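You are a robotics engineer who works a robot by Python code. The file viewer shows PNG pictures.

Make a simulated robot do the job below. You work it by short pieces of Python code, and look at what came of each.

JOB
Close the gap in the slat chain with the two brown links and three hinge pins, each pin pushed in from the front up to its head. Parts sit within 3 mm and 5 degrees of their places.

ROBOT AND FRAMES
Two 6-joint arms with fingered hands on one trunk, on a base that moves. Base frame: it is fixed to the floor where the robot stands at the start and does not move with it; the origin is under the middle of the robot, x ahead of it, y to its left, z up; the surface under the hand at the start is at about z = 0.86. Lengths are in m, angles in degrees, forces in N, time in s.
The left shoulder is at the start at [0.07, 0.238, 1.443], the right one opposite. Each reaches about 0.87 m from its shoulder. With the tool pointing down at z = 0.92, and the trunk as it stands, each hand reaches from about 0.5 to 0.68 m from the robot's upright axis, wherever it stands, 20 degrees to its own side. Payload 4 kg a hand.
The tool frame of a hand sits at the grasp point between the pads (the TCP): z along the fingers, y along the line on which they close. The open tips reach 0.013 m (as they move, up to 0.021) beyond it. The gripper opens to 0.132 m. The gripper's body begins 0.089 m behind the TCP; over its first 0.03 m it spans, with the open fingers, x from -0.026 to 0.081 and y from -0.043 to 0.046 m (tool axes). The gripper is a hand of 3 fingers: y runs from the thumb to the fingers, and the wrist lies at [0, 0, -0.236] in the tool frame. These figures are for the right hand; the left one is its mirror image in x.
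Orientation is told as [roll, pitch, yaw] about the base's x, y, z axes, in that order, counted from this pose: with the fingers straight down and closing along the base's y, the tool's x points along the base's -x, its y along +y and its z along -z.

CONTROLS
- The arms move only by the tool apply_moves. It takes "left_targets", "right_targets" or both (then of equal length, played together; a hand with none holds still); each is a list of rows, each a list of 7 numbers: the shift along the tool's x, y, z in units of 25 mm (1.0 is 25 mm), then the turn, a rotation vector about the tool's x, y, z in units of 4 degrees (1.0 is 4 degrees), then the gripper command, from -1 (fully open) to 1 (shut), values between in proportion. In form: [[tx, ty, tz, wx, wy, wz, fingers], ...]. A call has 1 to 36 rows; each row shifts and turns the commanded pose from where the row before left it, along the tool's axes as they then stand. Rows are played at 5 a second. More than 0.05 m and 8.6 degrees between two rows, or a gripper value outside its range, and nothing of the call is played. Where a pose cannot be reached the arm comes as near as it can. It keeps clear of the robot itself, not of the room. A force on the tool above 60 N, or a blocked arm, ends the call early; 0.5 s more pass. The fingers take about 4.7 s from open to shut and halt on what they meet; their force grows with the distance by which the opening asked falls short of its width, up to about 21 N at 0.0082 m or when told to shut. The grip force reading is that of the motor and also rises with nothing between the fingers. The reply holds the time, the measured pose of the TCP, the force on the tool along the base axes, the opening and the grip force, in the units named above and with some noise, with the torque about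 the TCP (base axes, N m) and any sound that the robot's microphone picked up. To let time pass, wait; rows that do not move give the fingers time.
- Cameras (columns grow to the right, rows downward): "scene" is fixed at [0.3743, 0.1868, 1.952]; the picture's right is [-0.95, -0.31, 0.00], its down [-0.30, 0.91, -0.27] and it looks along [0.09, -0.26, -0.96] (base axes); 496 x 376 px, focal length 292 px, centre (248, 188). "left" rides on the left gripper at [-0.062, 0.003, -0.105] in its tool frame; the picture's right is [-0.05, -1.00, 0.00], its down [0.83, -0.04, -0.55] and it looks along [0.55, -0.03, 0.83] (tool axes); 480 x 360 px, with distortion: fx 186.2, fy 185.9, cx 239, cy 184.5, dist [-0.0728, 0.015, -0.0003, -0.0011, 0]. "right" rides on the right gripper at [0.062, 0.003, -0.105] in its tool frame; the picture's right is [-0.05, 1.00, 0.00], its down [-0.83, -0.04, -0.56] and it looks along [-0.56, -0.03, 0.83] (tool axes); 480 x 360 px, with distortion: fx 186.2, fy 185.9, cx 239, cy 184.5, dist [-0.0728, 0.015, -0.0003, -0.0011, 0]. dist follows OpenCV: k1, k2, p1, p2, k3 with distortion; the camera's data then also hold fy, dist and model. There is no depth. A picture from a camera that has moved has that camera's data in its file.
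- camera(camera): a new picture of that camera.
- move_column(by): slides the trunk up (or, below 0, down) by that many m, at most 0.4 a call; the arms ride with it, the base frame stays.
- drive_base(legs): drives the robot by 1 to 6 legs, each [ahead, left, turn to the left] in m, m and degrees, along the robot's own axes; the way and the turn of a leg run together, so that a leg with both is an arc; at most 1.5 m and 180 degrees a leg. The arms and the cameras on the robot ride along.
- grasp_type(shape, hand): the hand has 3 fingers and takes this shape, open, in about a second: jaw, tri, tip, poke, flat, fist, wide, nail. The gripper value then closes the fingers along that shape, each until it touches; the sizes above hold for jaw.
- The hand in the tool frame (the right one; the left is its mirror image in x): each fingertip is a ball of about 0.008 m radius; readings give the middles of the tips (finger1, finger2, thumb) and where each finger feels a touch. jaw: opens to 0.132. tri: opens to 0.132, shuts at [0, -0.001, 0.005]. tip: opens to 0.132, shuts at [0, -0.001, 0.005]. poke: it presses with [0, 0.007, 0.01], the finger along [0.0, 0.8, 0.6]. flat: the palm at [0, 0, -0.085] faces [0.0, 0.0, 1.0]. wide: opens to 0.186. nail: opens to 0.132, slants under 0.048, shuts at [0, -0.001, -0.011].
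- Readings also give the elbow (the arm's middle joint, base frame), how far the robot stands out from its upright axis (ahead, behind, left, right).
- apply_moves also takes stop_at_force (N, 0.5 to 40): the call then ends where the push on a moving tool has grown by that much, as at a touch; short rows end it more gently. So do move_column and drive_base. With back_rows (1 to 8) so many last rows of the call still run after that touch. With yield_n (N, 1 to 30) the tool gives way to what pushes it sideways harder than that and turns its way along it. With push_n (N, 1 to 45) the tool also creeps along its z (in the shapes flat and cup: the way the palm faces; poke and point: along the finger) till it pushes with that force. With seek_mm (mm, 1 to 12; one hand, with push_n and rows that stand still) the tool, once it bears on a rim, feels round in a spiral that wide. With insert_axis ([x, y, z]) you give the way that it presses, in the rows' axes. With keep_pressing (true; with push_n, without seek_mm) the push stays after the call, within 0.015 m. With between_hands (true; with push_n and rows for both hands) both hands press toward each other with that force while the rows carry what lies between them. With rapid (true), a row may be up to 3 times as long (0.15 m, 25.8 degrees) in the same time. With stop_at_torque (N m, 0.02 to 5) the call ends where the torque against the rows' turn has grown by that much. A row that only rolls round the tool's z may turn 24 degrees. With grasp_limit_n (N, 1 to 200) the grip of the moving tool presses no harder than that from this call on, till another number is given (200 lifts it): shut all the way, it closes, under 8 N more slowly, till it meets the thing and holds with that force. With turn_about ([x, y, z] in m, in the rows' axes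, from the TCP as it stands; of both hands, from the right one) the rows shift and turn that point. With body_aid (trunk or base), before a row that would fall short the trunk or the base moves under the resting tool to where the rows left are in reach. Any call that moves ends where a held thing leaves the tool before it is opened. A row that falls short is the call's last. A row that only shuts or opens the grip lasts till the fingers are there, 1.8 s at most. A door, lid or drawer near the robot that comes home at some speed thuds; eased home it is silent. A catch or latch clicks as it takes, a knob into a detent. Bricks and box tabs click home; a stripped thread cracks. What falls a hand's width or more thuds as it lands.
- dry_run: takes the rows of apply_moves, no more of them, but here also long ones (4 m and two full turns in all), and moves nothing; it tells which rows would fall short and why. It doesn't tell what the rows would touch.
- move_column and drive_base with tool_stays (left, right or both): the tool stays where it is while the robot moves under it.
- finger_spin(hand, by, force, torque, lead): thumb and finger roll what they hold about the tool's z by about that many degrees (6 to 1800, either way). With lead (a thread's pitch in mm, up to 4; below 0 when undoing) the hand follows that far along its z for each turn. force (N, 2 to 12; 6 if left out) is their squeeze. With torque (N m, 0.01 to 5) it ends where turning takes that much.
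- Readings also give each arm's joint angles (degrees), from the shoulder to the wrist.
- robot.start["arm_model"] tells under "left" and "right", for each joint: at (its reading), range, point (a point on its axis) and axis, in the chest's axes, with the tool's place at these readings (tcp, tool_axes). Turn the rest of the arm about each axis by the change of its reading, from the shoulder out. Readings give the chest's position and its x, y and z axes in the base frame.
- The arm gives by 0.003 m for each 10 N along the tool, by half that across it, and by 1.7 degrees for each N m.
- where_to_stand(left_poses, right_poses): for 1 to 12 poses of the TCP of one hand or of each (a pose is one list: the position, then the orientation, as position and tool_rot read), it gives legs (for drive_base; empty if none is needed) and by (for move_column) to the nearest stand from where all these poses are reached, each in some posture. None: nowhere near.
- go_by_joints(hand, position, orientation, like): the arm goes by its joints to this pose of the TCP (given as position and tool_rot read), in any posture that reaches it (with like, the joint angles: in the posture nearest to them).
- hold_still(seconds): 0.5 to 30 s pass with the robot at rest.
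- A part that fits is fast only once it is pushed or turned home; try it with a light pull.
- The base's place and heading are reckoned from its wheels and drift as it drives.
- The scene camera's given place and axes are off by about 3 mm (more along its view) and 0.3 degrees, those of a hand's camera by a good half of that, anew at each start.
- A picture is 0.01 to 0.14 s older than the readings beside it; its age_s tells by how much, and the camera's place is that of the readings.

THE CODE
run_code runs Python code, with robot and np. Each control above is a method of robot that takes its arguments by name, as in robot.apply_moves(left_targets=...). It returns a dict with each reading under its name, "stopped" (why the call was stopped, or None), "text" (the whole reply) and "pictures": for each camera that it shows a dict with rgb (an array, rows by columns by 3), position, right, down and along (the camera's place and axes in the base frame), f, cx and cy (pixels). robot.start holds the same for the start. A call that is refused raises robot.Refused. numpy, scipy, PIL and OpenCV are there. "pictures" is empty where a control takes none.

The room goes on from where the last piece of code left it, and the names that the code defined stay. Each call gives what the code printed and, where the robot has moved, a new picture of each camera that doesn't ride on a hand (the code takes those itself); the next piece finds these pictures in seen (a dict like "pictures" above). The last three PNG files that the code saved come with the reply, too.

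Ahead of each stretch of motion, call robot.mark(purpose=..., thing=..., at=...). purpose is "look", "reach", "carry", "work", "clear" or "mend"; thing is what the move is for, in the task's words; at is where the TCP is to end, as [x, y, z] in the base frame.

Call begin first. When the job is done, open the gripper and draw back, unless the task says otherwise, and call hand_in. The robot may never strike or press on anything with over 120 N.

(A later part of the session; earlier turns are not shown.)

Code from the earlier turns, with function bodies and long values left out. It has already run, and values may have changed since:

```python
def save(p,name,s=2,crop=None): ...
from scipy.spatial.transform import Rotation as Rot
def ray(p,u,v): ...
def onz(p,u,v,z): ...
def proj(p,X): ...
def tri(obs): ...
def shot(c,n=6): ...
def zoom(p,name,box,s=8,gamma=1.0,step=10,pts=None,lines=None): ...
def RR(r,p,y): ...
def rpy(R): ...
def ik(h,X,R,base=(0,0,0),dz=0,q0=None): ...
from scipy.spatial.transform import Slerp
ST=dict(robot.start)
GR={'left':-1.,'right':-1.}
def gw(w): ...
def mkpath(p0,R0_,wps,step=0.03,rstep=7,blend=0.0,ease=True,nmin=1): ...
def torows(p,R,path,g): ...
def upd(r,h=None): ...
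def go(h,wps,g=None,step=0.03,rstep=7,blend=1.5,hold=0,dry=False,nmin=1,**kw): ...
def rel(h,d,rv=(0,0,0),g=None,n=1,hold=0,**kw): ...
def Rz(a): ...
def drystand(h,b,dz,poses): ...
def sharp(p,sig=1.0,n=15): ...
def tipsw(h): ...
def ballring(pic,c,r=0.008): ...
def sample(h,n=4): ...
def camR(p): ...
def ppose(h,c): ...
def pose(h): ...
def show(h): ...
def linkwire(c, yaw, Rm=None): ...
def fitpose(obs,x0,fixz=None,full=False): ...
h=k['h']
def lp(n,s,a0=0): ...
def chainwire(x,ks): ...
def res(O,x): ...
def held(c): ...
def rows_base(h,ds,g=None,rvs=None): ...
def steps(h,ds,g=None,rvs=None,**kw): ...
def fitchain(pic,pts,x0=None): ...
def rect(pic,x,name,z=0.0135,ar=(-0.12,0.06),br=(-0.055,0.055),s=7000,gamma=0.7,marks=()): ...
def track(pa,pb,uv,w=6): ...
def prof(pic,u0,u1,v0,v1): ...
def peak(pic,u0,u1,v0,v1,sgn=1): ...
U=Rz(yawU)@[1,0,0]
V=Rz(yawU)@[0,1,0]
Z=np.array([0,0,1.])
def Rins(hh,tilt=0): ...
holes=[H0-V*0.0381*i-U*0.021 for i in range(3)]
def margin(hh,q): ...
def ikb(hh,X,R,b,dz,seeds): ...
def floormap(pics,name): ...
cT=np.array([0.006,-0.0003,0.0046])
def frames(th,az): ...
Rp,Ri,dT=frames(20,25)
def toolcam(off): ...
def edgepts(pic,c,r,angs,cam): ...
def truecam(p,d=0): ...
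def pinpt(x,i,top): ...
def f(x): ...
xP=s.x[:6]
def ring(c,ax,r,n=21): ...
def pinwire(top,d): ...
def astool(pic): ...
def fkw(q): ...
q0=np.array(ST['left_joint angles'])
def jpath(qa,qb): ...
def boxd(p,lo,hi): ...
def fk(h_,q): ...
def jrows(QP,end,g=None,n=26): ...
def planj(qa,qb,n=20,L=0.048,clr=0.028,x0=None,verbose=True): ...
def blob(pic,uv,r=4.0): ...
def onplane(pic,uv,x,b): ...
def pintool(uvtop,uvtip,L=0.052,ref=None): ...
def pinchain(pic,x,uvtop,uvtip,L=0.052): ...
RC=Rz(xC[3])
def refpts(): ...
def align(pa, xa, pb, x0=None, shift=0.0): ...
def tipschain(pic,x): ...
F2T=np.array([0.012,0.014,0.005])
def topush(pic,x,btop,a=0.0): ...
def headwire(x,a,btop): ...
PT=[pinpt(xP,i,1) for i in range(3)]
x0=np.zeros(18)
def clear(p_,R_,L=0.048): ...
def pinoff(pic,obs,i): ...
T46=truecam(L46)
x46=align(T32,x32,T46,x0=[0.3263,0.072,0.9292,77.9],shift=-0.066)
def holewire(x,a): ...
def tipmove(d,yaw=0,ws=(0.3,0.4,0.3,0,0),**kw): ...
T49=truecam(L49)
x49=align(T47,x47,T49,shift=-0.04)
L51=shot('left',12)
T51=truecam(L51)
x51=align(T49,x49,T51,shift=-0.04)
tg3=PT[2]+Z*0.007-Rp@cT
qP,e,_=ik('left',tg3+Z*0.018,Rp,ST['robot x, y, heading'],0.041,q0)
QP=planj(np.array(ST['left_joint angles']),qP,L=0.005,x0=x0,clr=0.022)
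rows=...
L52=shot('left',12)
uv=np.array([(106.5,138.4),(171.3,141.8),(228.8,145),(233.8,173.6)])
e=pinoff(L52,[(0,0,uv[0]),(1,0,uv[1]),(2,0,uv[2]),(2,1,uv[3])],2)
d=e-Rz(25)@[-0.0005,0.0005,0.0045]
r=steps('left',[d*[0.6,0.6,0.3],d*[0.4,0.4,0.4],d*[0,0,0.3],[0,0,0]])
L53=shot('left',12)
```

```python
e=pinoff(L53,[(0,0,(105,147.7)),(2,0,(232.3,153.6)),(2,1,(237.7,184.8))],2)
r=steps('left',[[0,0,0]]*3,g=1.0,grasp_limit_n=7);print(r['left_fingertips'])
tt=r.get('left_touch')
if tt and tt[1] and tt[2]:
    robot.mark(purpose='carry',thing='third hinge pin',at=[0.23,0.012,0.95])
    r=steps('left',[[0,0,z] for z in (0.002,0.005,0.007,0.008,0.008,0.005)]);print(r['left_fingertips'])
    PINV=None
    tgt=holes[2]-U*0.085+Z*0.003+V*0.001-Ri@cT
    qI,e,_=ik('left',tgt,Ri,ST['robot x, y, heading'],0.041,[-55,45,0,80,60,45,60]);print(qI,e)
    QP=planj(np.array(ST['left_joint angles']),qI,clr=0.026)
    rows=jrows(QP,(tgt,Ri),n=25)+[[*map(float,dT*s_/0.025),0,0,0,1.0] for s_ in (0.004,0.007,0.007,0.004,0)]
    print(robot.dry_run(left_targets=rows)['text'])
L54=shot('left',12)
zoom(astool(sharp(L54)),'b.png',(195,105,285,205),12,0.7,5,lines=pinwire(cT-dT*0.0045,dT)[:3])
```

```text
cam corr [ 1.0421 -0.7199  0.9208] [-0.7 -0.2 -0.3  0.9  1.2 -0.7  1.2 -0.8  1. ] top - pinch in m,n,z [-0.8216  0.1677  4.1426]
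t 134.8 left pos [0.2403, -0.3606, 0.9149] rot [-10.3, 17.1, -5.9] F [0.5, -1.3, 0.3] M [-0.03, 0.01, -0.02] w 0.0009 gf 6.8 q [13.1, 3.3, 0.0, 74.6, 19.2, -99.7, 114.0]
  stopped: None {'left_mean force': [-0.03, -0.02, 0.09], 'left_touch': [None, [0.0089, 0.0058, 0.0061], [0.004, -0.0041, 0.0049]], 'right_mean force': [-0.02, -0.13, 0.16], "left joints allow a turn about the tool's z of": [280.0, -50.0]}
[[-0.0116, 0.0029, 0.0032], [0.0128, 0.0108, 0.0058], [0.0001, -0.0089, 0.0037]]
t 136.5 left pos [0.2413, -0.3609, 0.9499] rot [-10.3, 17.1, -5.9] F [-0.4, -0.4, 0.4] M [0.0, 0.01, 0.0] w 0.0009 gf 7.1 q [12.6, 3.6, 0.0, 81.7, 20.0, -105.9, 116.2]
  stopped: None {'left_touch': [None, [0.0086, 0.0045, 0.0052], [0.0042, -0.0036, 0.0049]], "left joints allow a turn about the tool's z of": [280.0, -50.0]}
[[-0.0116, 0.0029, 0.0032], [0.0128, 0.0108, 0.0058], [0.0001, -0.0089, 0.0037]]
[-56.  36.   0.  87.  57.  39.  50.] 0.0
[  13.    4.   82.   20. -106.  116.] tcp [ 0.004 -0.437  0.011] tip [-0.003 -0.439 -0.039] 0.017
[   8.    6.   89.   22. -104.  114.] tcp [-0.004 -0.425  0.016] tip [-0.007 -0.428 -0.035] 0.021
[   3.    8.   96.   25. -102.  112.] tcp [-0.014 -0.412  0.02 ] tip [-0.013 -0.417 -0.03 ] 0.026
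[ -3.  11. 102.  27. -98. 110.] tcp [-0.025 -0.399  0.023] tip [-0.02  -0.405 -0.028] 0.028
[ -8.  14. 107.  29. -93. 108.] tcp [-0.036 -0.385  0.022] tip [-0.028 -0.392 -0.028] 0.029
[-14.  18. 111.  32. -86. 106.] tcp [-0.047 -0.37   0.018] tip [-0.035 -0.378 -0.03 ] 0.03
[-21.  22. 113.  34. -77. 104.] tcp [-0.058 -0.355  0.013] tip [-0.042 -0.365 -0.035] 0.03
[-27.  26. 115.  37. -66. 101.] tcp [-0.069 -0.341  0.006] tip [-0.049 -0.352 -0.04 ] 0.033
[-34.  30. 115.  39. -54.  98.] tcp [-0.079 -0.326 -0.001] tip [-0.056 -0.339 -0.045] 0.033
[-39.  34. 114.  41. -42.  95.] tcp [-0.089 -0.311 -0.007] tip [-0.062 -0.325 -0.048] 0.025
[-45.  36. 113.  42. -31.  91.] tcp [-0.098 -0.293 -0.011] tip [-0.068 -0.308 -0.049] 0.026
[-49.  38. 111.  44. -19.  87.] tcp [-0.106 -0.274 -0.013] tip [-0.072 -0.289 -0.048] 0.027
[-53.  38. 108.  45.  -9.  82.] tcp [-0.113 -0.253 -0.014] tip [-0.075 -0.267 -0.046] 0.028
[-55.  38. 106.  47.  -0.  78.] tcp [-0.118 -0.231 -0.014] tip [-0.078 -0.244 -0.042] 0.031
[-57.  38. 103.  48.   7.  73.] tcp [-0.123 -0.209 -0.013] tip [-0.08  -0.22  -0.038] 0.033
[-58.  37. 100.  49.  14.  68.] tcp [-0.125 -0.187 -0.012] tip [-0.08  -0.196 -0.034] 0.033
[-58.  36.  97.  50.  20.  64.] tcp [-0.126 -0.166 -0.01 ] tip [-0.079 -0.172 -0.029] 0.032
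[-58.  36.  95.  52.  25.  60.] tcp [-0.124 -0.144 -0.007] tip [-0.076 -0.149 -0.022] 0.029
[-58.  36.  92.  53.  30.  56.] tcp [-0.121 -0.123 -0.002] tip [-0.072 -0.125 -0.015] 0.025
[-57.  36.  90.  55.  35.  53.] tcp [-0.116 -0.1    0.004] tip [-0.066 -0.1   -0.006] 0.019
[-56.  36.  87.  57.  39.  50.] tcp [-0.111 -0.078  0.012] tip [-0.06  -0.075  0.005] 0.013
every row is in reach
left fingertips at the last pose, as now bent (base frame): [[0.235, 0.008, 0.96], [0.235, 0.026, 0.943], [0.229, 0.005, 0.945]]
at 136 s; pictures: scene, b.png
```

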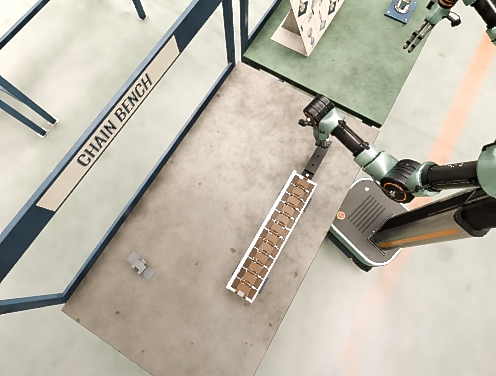

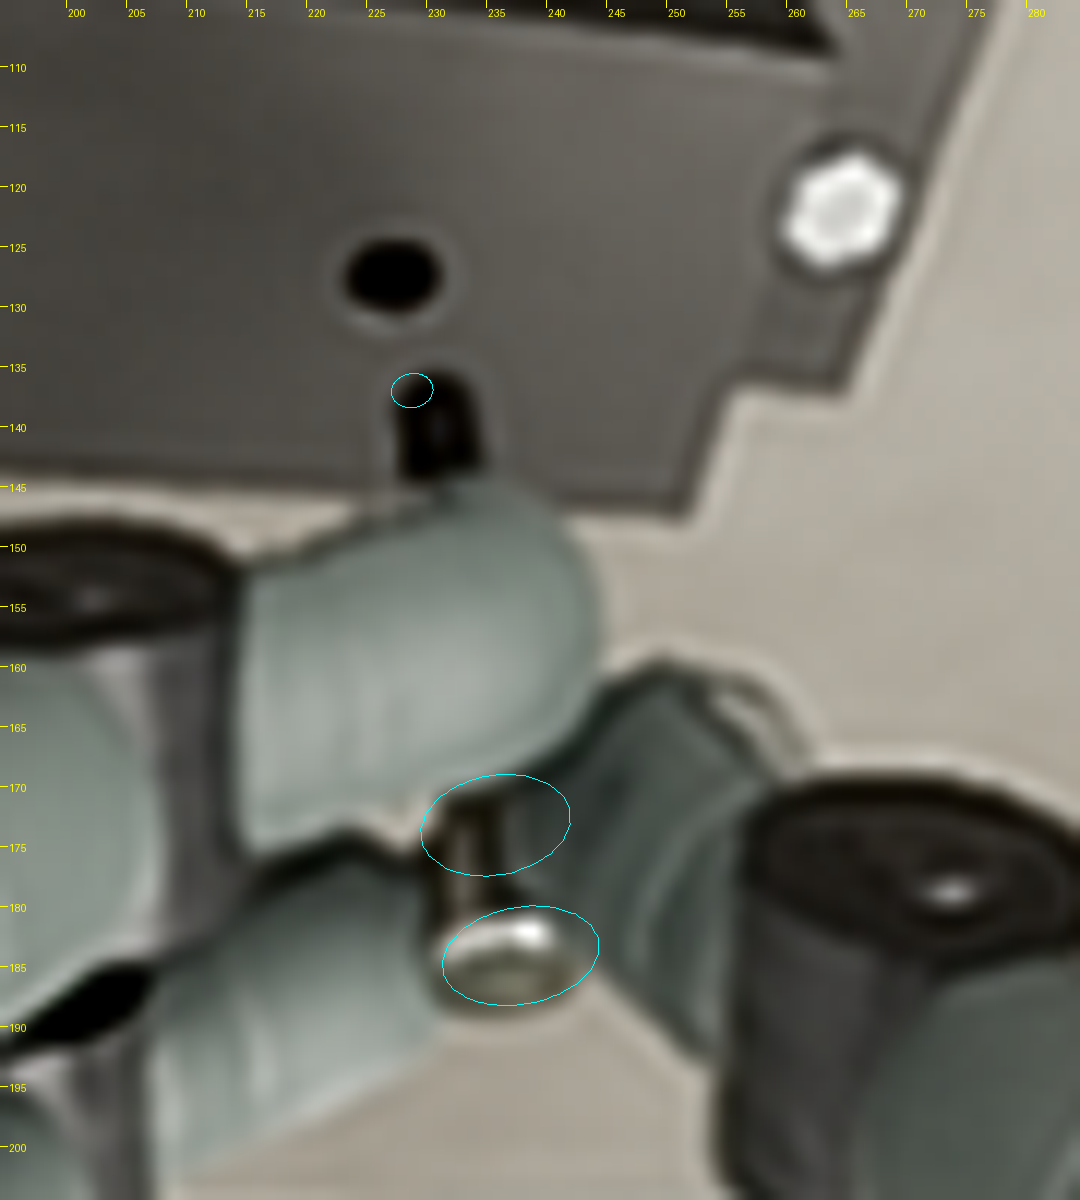

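```python
r=upd(robot.apply_moves(left_targets=rows),'left');show('left')
L55=shot('left',12);T55=truecam(L55)
x55=align(T46,x46,T55,x0=[0.3263,0.072,0.9292,77.9],shift=-0.075)
UT,UP=(237.2,185.3),(229.7,138.1)
_=pinchain(L55,x55,UT,UP)
zoom(sharp(T55),'a.png',(180,70,330,200),9,0.6,5,lines=chainwire(x55,[-4])+holewire(x55,-0.0762))
zoom(sharp(L55),'b.png',(205,100,255,155),20,0.7,5)
```

```text
t 142.5 left pos [0.2295, 0.0122, 0.9508] rot [53.5, -54.9, -71.1] F [0.9, 0.0, 0.2] M [0.02, 0.04, 0.04] w 0.0001 gf 7.1 q [-52.9, 36.8, 0.0, 86.2, 58.7, 37.0, 49.6]
  stopped: None {'left_touch': [None, [0.0087, 0.0036, 0.0062], [0.0046, -0.0039, 0.005]], "left joints allow a turn about the tool's z of": [220.0, -120.0]}
   campose left [0.2292 0.0144 0.9502] [ 53.52 -54.96 -71.08]
align [ 0.3258  0.0745  0.9294 77.9849] 0.69
top [-75.477   84.4805  14.1429] tip [-76.655   32.5005  13.3145]
at 143 s; pictures: scene, a.png, b.png
```

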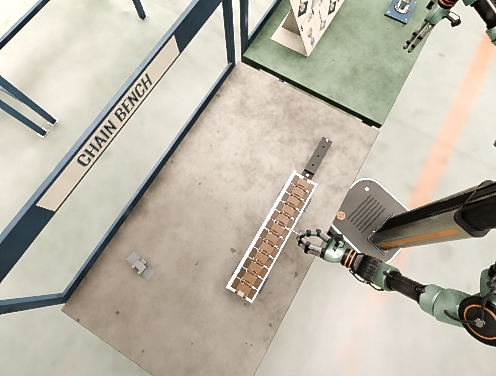

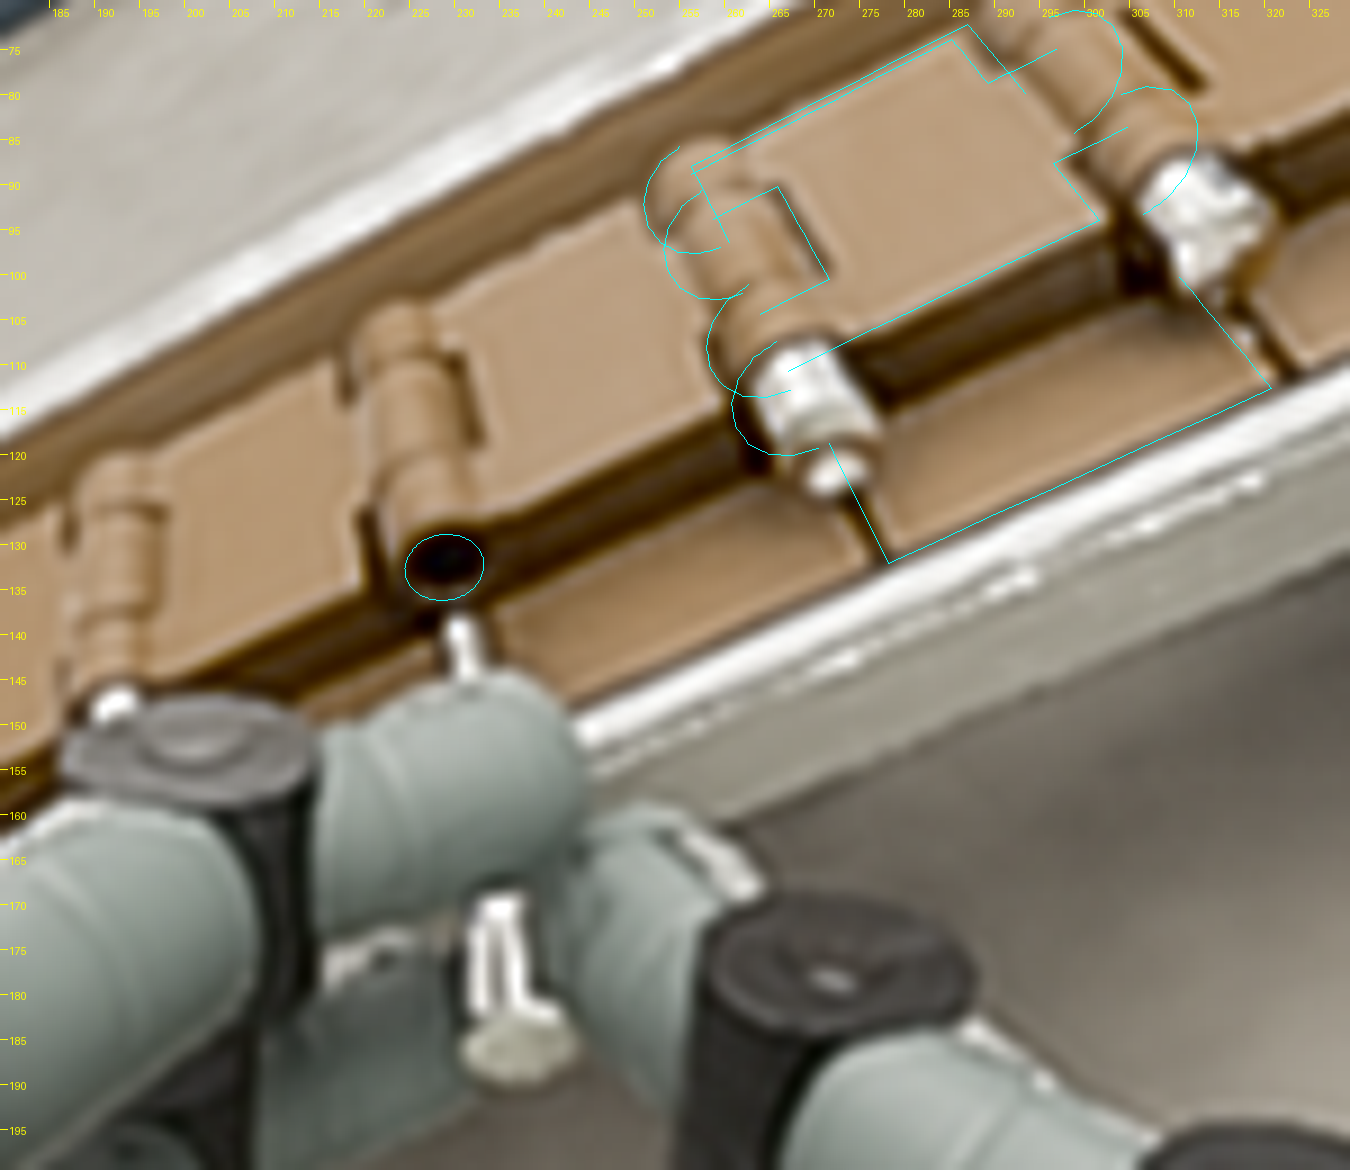

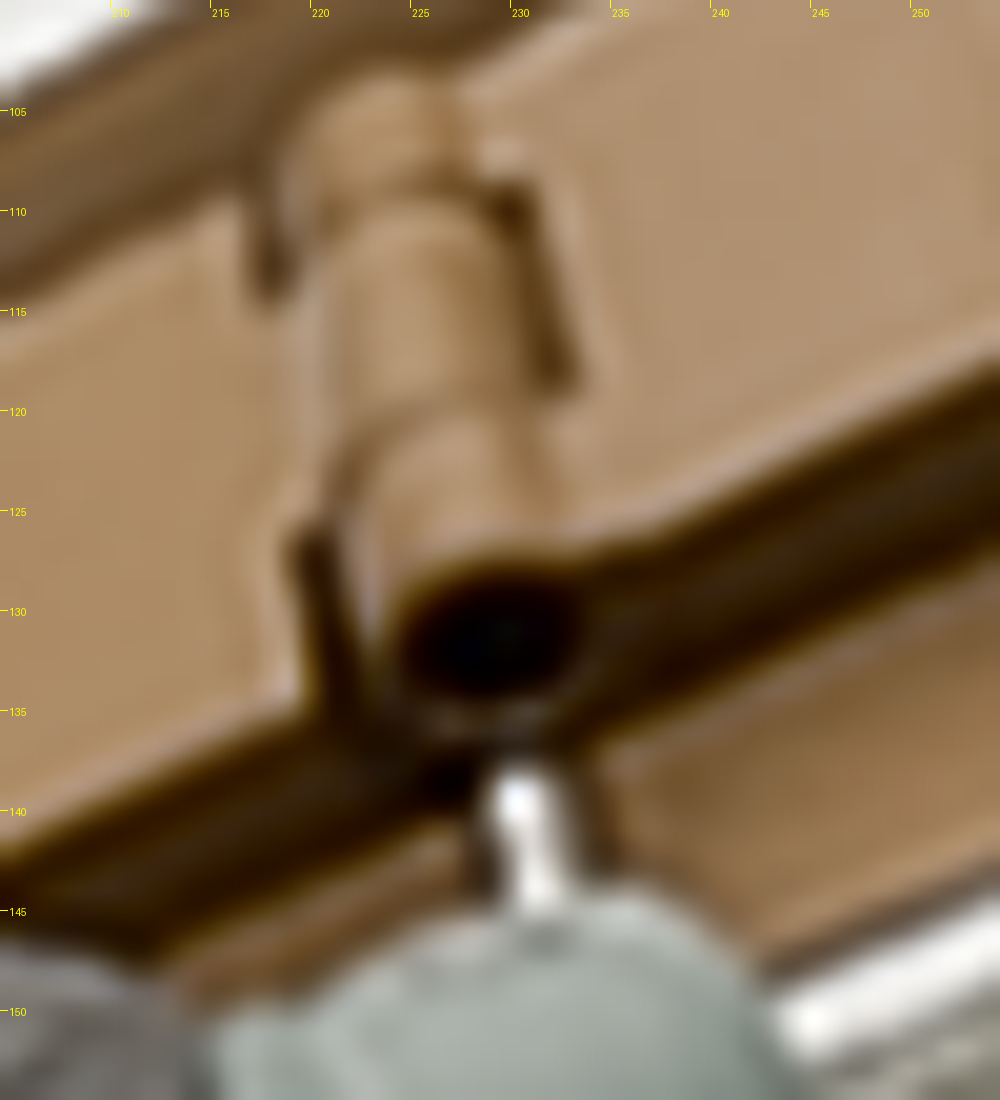

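```python
robot.mark(purpose='work',thing='third hinge pin',at=[0.267,0.002,0.949])
UP=(230.1,138.2);o=pinchain(L55,x55,UT,UP);hc=onplane(T55,(229,131.7),x55,0.0215)*1000;print(hc)
r=tipmove([(hc[0]-o[1][0])*1e-3+0.0003,-0.008,(hc[2]-0.3-o[1][2])*1e-3],1.3)
L56=shot('left',12);T56=truecam(L56)
x56=align(T55,x55,T56,shift=-0.075);o=pinchain(L56,x56,UT,UP)
zoom(sharp(T56),'a.png',(205,105,285,200),13,0.5,5)
```

```text
top [-75.477   84.4805  14.1429] tip [-76.9026  32.5116  13.0461]
[-76.723   21.5     11.8213]
t 143.6 left pos [0.2365, 0.0111, 0.949] rot [53.2, -54.7, -69.9] F [-0.5, -0.7, 0.0] M [-0.01, -0.02, 0.03] w 0.0001 gf 7.0 q [-51.8, 36.6, 0.0, 86.5, 60.9, 35.9, 47.5]
  stopped: None {'left_mean force': [0.07, 0.2, -0.56], 'left_touch': [None, [0.0099, 0.0042, 0.006], [0.0045, -0.0037, 0.0052]], 'right_mean force': [-0.16, -0.07, 0.24], "left joints allow a turn about the tool's z of": [220.0, -120.0]}
align [ 0.3256  0.0744  0.9288 77.9612] 0.38
top [-76.3713  76.9372  13.3301] tip [-76.8828  24.9571  11.9872]
at 144 s; pictures: scene, a.png
```

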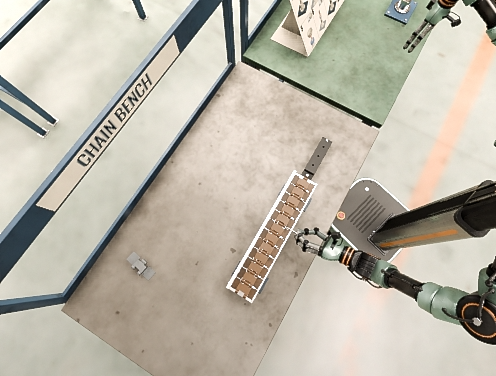

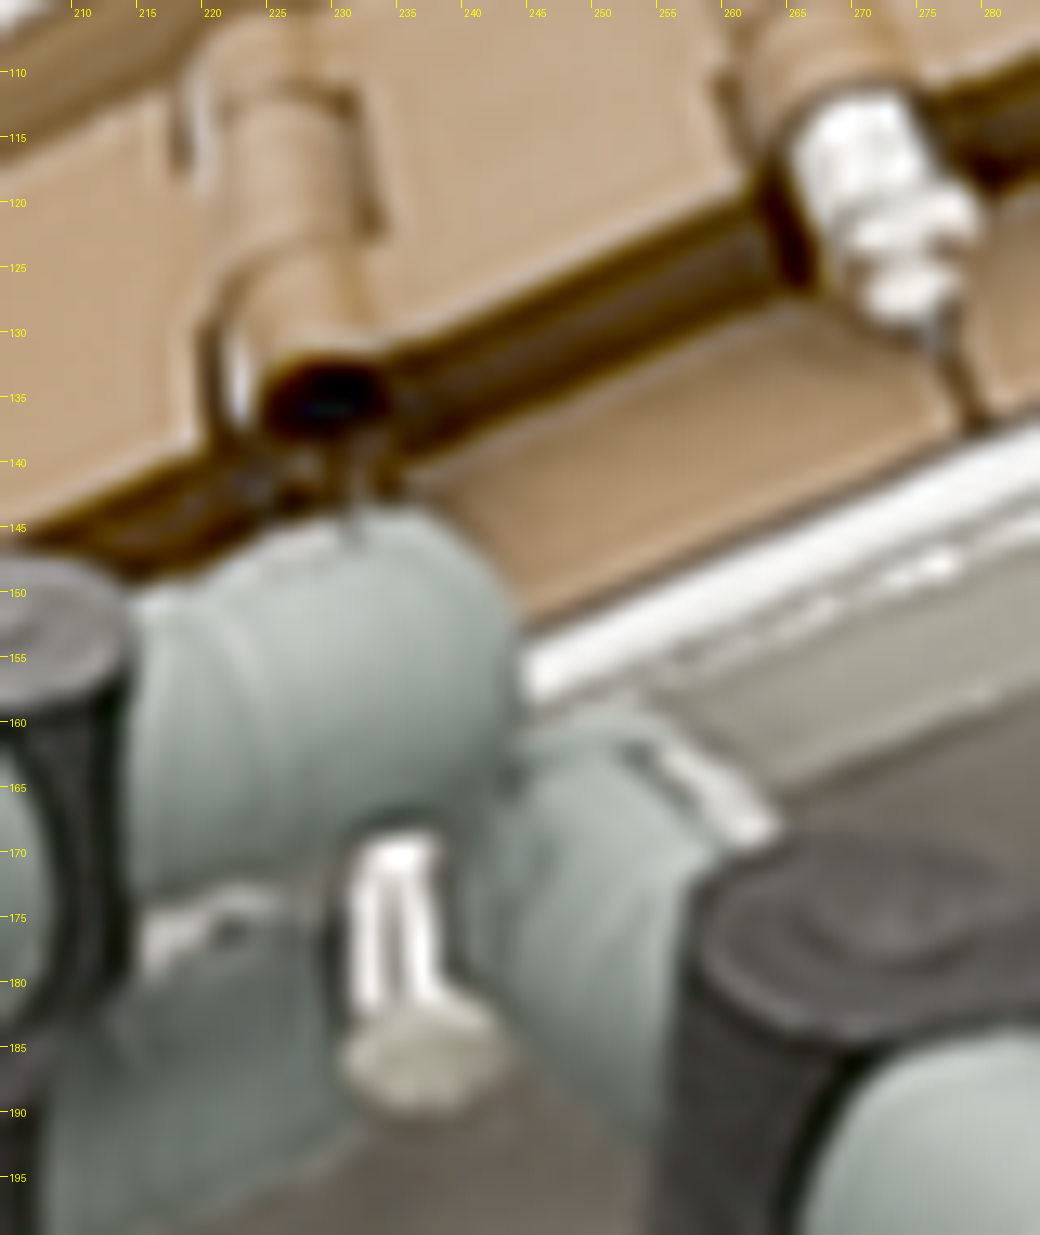

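```python
r=steps('left',[RC@[0.0003,-0.001,-0.0002]]+[RC@[0,-0.001,0]]*5+[RC@[0,-0.002,-0.00002]]*12,stop_at_force=2);show('left')
L57=shot('left',12);T57=truecam(L57)
x57=align(T56,x56,T57,shift=-0.075);o=pinchain(L57,x57,UT,UP);tipschain(L57,x57)
zoom(sharp(L57),'a.png',(185,110,305,210),11,0.6,5)
```

```text
t 147.3 left pos [0.2584, 0.0055, 0.9476] rot [53.3, -54.7, -70.0] F [-0.9, 0.7, 0.3] M [0.01, 0.0, 0.02] w 0.0001 gf 7.0 q [-48.9, 37.3, 0.0, 85.7, 62.1, 33.6, 46.7]
  stopped: stopped in row 16 (left hand): the force on the tool changed by as much as was asked; the commanded pose now lies on the row's line, as far along as the tool got {'left_touch': [None, [0.0093, 0.0041, 0.0064], [0.0045, -0.0052, 0.0045]], "left joints allow a turn about the tool's z of": [220.0, -120.0], 'stopped in row 16 (left hand)': "the force on the tool changed by as much as was asked; the commanded pose now lies on the row's line, as far along as the tool got"}
   campose left [0.2585 0.0059 0.9473] [ 53.13 -54.7  -69.81]
align [ 0.326   0.073   0.9279 77.9243] 0.57
top [-76.4326  54.5603  12.7383] tip [-76.9363   2.5815  11.3431]
tips f1,f2,thumb [[-82.9, 44.9, 29.1], [-65.9, 48.0, 11.3], [-88.4, 49.9, 13.5]]
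at 147 s; pictures: scene, a.png
```

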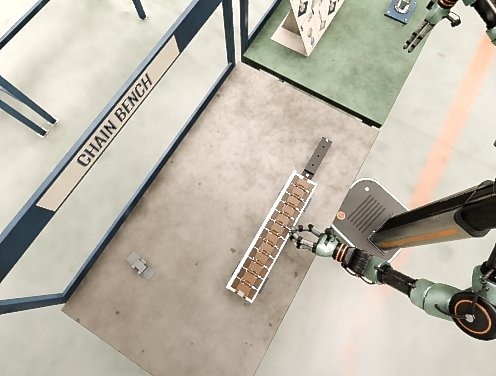

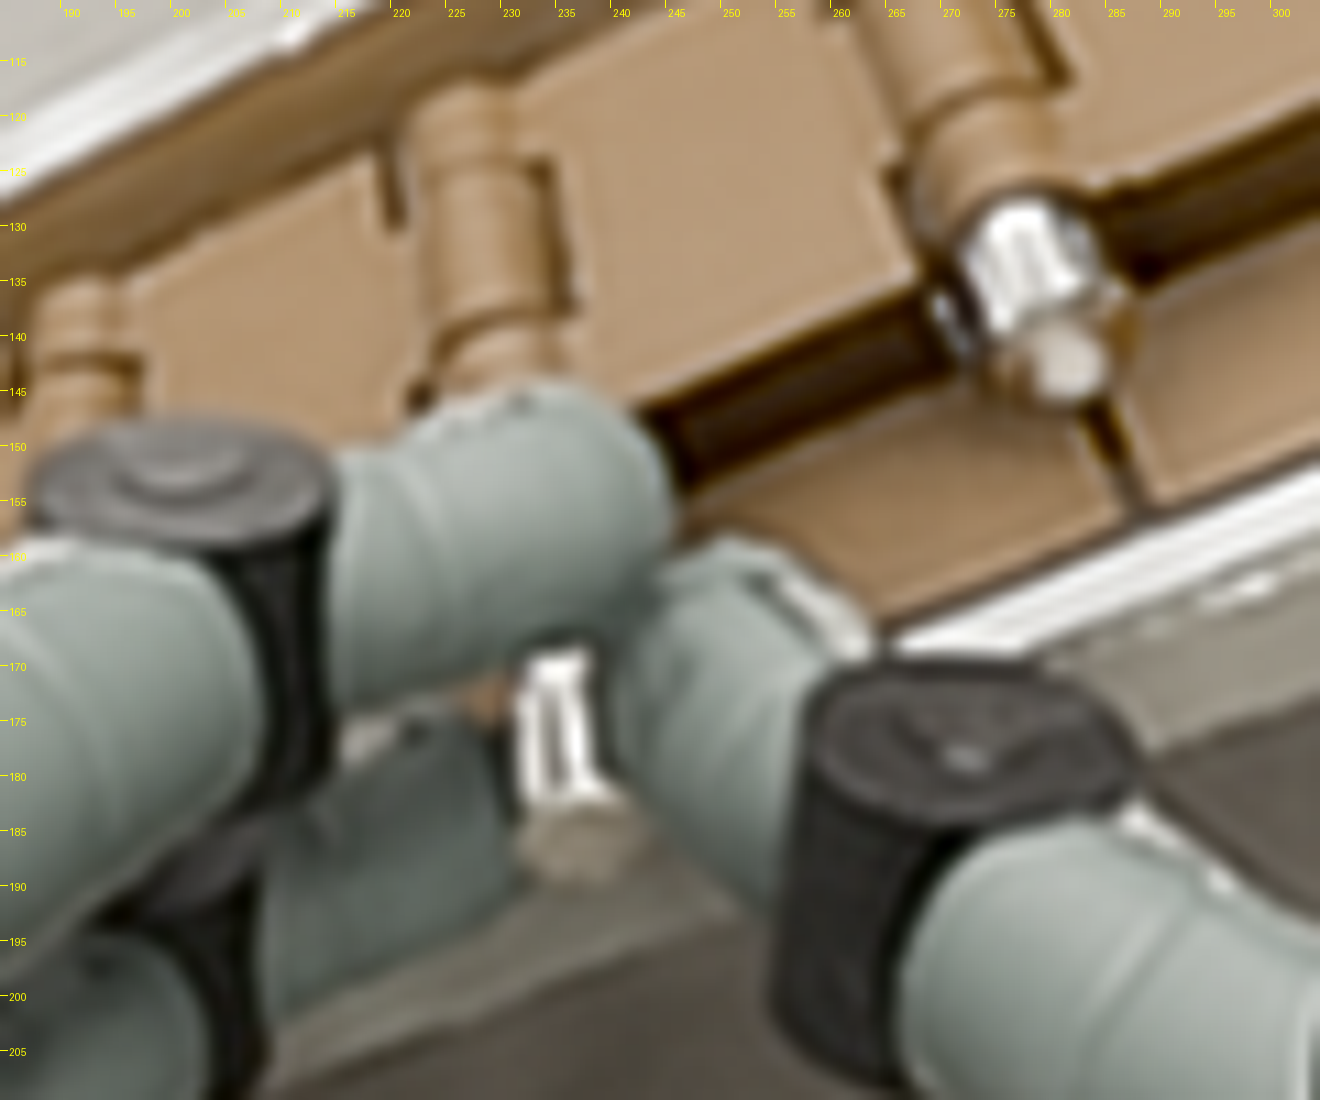

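```python
r=steps('left',[RC@[0,-0.001,0.0012],RC@[0,-0.001,0]]+[RC@[0,-0.002,0]]*3,stop_at_force=3);show('left')
L58=shot('left',12);T58=truecam(L58)
x58=align(T56,x56,T58,shift=-0.075);o=pinchain(L58,x58,UT,UP);tipschain(L58,x58)
zoom(sharp(L58),'a.png',(185,110,305,210),11,0.6,5)
```

```text
t 148.7 left pos [0.2663, 0.0045, 0.9497] rot [53.2, -54.7, -69.9] F [-2.3, -0.2, -1.7] M [-0.01, 0.03, -0.02] w 0.0007 gf 7.4 q [-48.2, 37.7, 0.0, 85.7, 63.1, 32.9, 46.1]
  stopped: None {'left_touch': [None, [0.0091, 0.0042, 0.0046], [0.0041, -0.0049, 0.0051]], "left joints allow a turn about the tool's z of": [220.0, -120.0]}
   campose left [0.2659 0.0049 0.9493] [ 53.06 -54.67 -69.71]
align [ 0.3263  0.0731  0.9284 77.9068] 0.58
top [-75.9969  47.4506  14.2469] tip [-76.4436  -4.5275  12.8046]
tips f1,f2,thumb [[-82.4, 37.8, 30.6], [-65.9, 42.6, 13.9], [-88.0, 42.8, 15.0]]
at 149 s; pictures: scene, a.png
```

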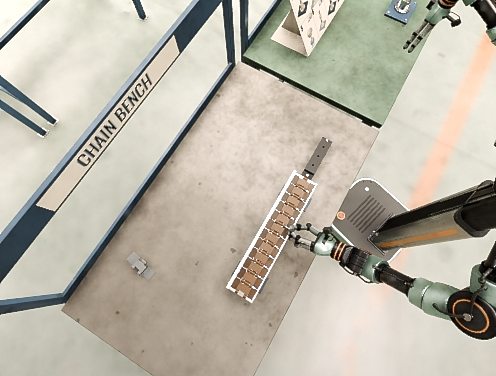

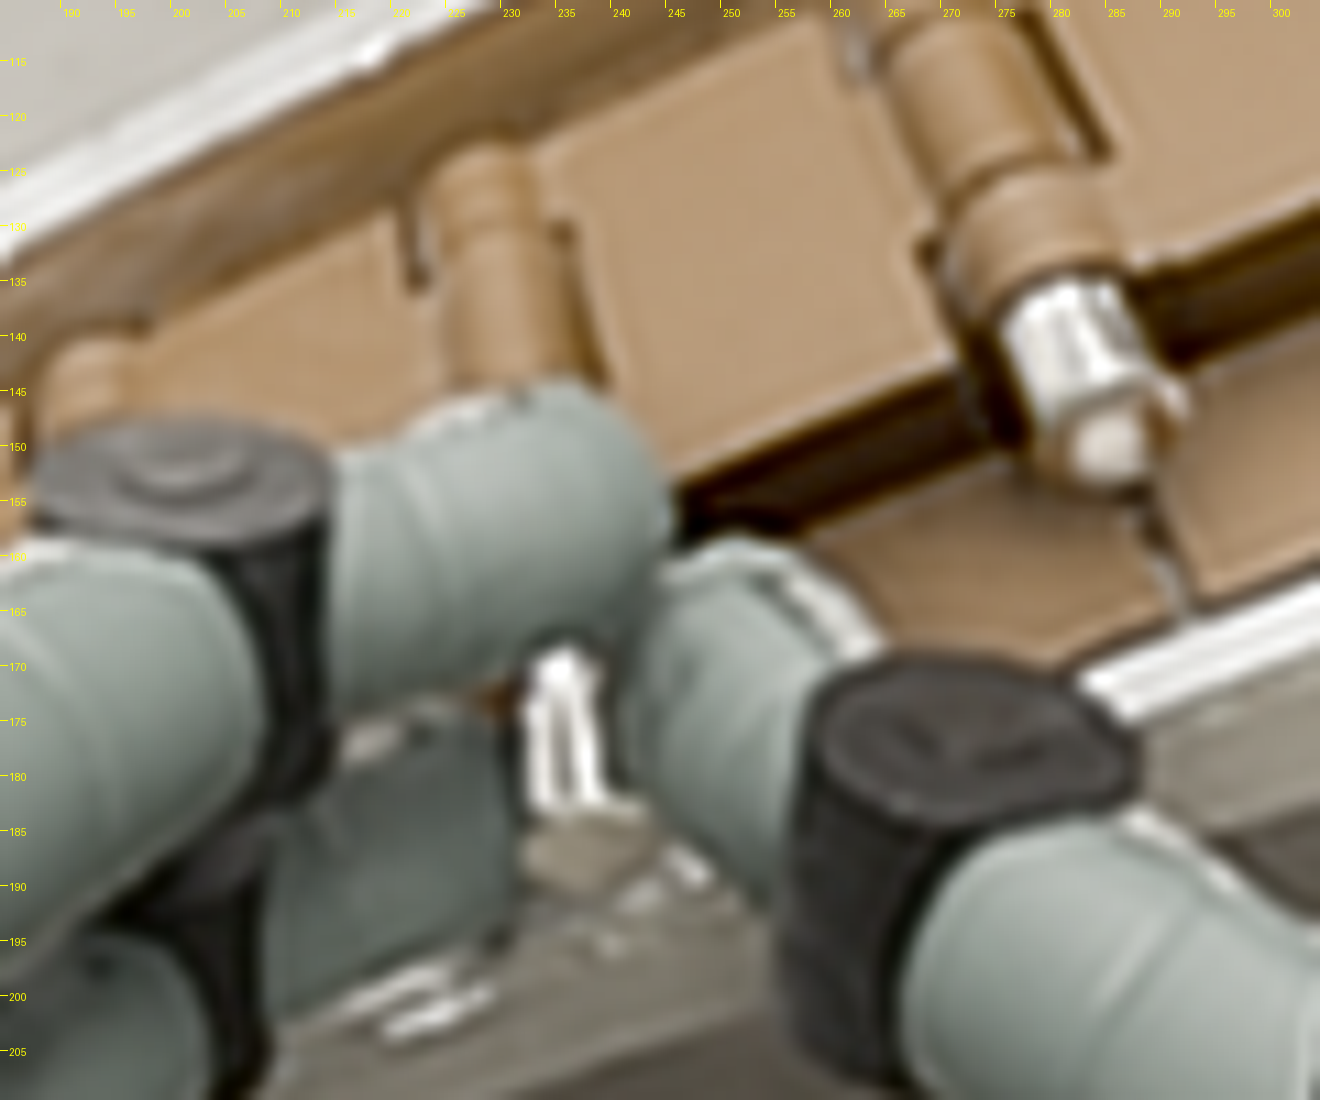

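```python
def topush(pic,x,btop,a=0.0,roll=22):
    p,R=ppose('left',pic);Rc=Rz(x[3]);f0=p+R@F2T
    R1=Rot.from_rotvec(-U*np.radians(roll)).as_matrix()@R
    if (R1@[0,-1,0])[2]<(R@[0,-1,0])[2]: R1=Rot.from_rotvec(U*np.radians(roll)).as_matrix()@R
    sl=Slerp([0,1],Rot.from_matrix([R,R1]));c0=(f0-x[:3])@Rc;bb=btop+0.014
    W=[(c0+[0,0,0.0002],0),(c0+[0,0.001,0.0015],0),([c0[0],(c0[1]+bb)/2,c0[2]+0.002],0.25),([c0[0]-0.002,bb-0.001,c0[2]+0.001],0.55),([a+0.006,bb+0.001,0.015],0.85),([a,bb,0.014],1),([a,bb-0.001,0.014],1)]
    path=[(x[:3]+Rc@np.array(c)-sl(t).as_matrix()@F2T,sl(t).as_matrix()) for c,t in W]
    GR['left']=gw(0.012)
    return torows(p,R,path,GR['left'])
rows=topush(L58,x58,0.048,-0.0758)
r=upd(robot.apply_moves(left_targets=rows),'left');print(r['left_fingertips'])
L59=shot('left',12);T59=truecam(L59)
x59=align(T56,x56,T59,shift=-0.075);TT=tipschain(L59,x59)
zoom(sharp(T59),'a.png',(155,100,305,210),9,0.6,5,lines=headwire(x59,-0.0762,0.048)[:1])
```

```text
t 151.0 left pos [0.2429, -0.0021, 0.9536] rot [17.4, -70.1, -37.5] F [-0.2, 0.1, -0.4] M [-0.02, -0.02, -0.03] w 0.0122 gf 0.0 q [-50.8, 38.9, 0.0, 83.7, 47.8, 36.7, 81.8]
  stopped: None {"left joints allow a turn about the tool's z of": [250.0, -90.0]}
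[[-0.0128, 0.0133, 0.0048], [0.0115, 0.0136, 0.0041], [-0.0006, -0.0156, 0.0039]]
align [ 0.3258  0.073   0.9277 78.0292] 0.79
tips f1,f2,thumb [[-79.4, 54.3, 37.2], [-75.5, 62.3, 14.6], [-105.9, 63.4, 23.1]]
at 151 s; pictures: scene, a.png
```

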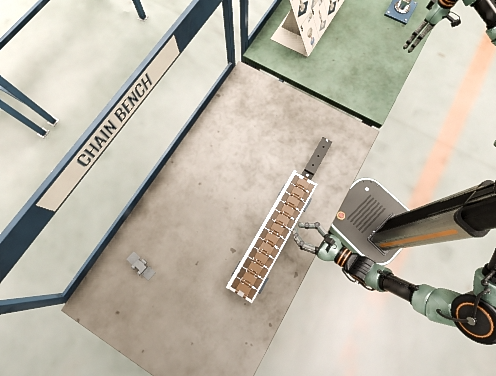

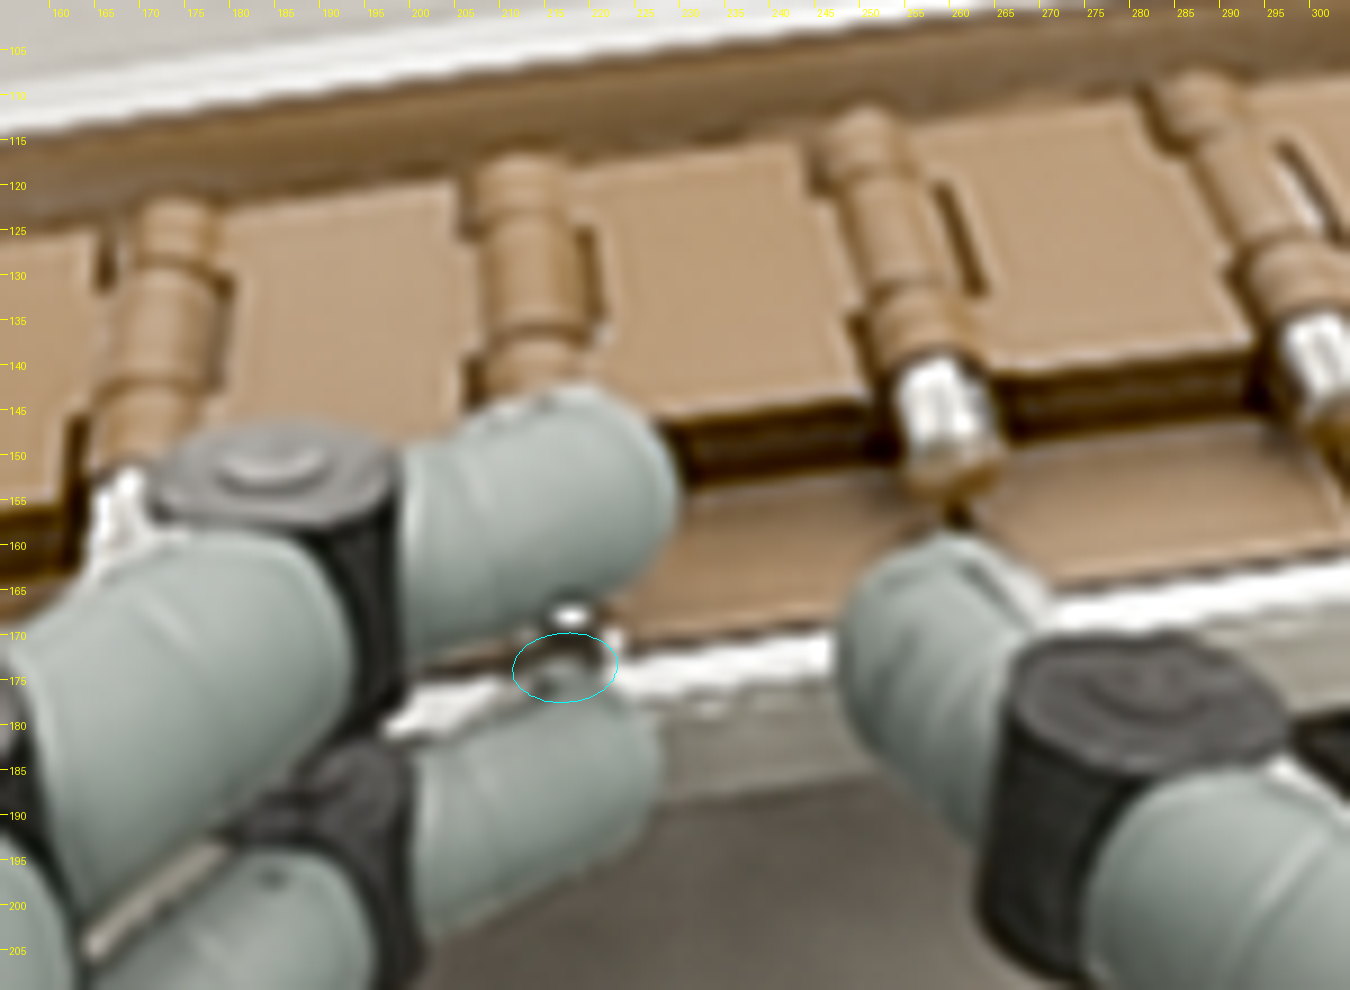

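```python
r=steps('left',[RC@[0,-0.002,-0.0008]]+[RC@[0,-0.0025,0]]*8+[RC@[0,-0.001,0]]*5+[[0,0,0]]*3,stop_at_force=8);show('left');print(r['left_fingertips'])
L60=shot('left',12);T60=truecam(L60)
x60=align(T59,x59,T60,shift=-0.075);tipschain(L60,x60)
zoom(sharp(T60),'a.png',(175,110,305,220),10,0.6,5,lines=headwire(x60,-0.0762,0.031)[:1])
```

```text
t 154.6 left pos [0.2662, -0.0055, 0.9537] rot [17.7, -69.9, -37.7] F [-5.9, 0.7, 0.9] M [0.0, 0.04, 0.08] w 0.0122 gf 0.1 q [-47.8, 39.8, 0.0, 82.8, 48.3, 34.0, 82.0]
  stopped: None {'left_mean force': [-5.82, 1.54, 1.35], 'left_touch': [None, [0.0091, 0.0099, 0.0123], None], 'right_mean force': [0.11, 0.16, 0.19], "left joints allow a turn about the tool's z of": [250.0, -90.0]}
   campose left [ 0.2669 -0.0048  0.954 ] [ 17.71 -69.77 -37.54]
[[-0.012, 0.0145, 0.0051], [0.012, 0.0119, 0.0043], [-0.0006, -0.0156, 0.0039]]
align [ 0.326   0.0728  0.9287 78.1791] 0.52
tips f1,f2,thumb [[-76.3, 31.5, 36.5], [-75.2, 40.2, 14.0], [-104.0, 40.9, 23.1]]
at 156 s; pictures: scene, a.png
```

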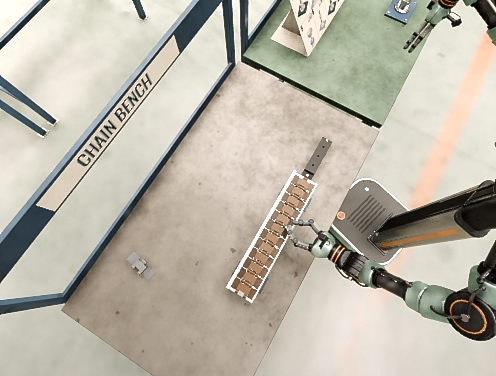

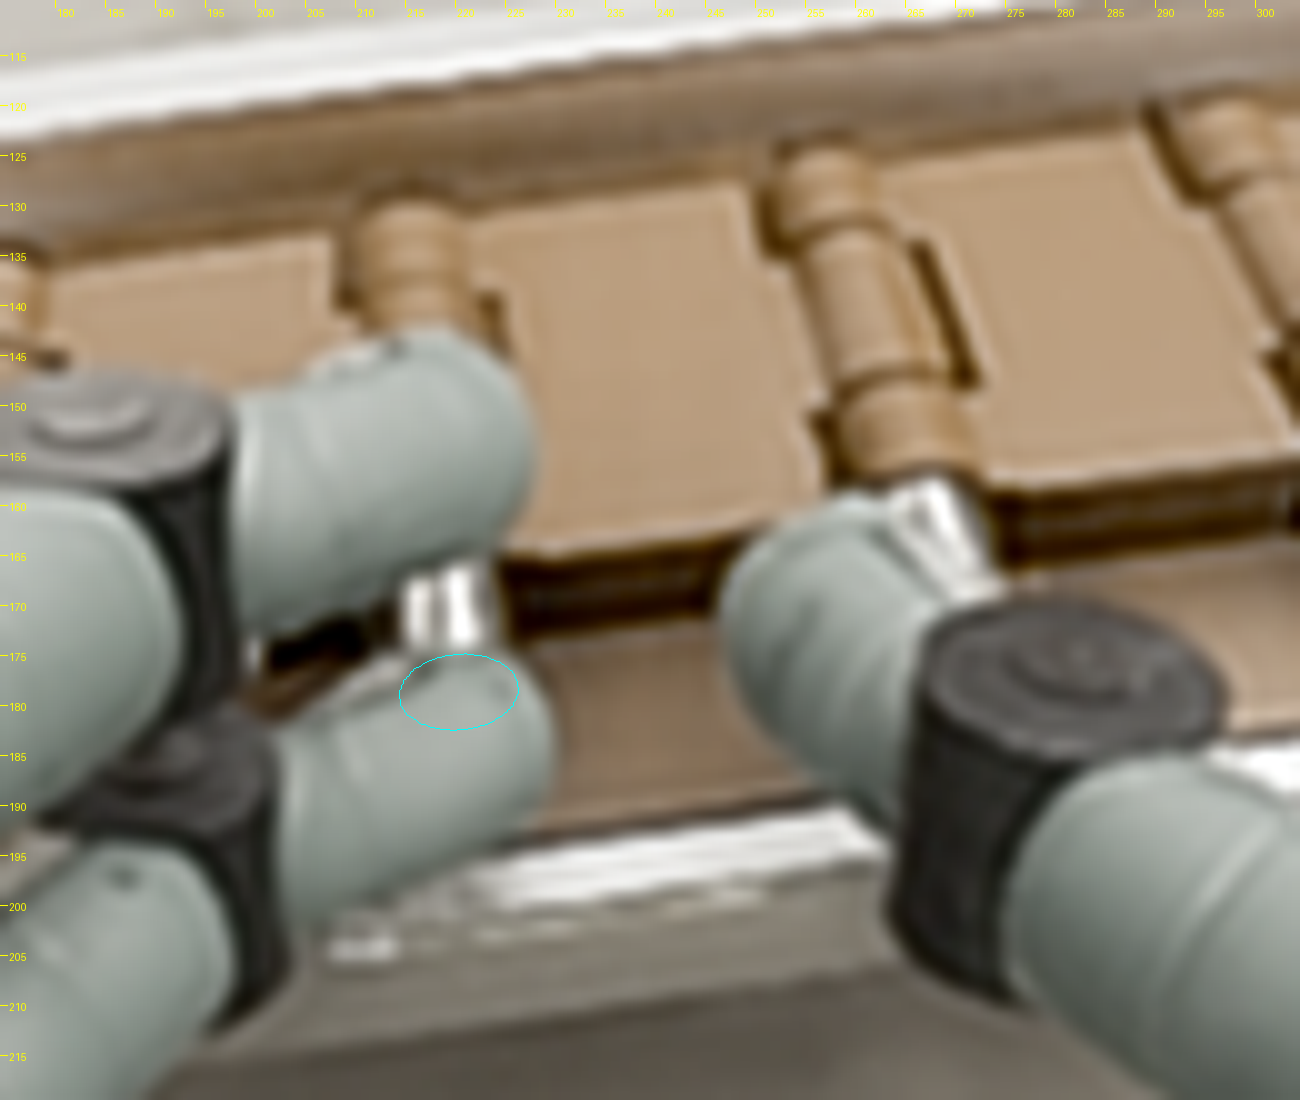

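```python
p,R=pose('left');d=RC@[0.02,0.04,0.02]
robot.mark(purpose='clear',thing='third hinge pin',at=list(map(float,p+d+RC@[0,0.012,0])))
r=steps('left',[RC@[0,0.004,0],RC@[0,0.008,0]]+[d*w for w in (0.2,0.25,0.25,0.2,0.1)],g=[gw(0.012)]*3+[gw(0.06)]*4);show('left')
L61=shot('left',16);T61=truecam(L61)
x61=align(T51,x51,T61,x0=[0.326,0.073,0.9287,77.95],shift=-0.07)
zoom(sharp(T61),'a.png',(130,85,340,185),7,0.6,5,lines=sum([headwire(x61,i*0.0381,0.031)[:1] for i in (1,0,-1,-2,-3)],[]))
_=rect(sharp(T61),x61,'b.png',z=0.0135,ar=(-0.135,0.06),marks=[(i*2*h,0.045,0.055) for i in (1,0,-1,-2,-3)])
```

```text
t 157.6 left pos [0.2237, 0.0235, 0.9737] rot [17.7, -70.2, -37.7] F [-0.5, -0.2, -0.4] M [0.0, -0.01, -0.03] w 0.0596 gf 0.1 q [-58.0, 43.5, 0.0, 86.3, 53.4, 41.7, 80.8]
  stopped: None {"left joints allow a turn about the tool's z of": [250.0, -90.0]}
   campose left [0.2247 0.0227 0.9737] [ 17.93 -69.98 -38.04]
align [ 0.3272  0.0713  0.9289 77.6838] 0.63
at 158 s; pictures: scene, a.png, b.png
```

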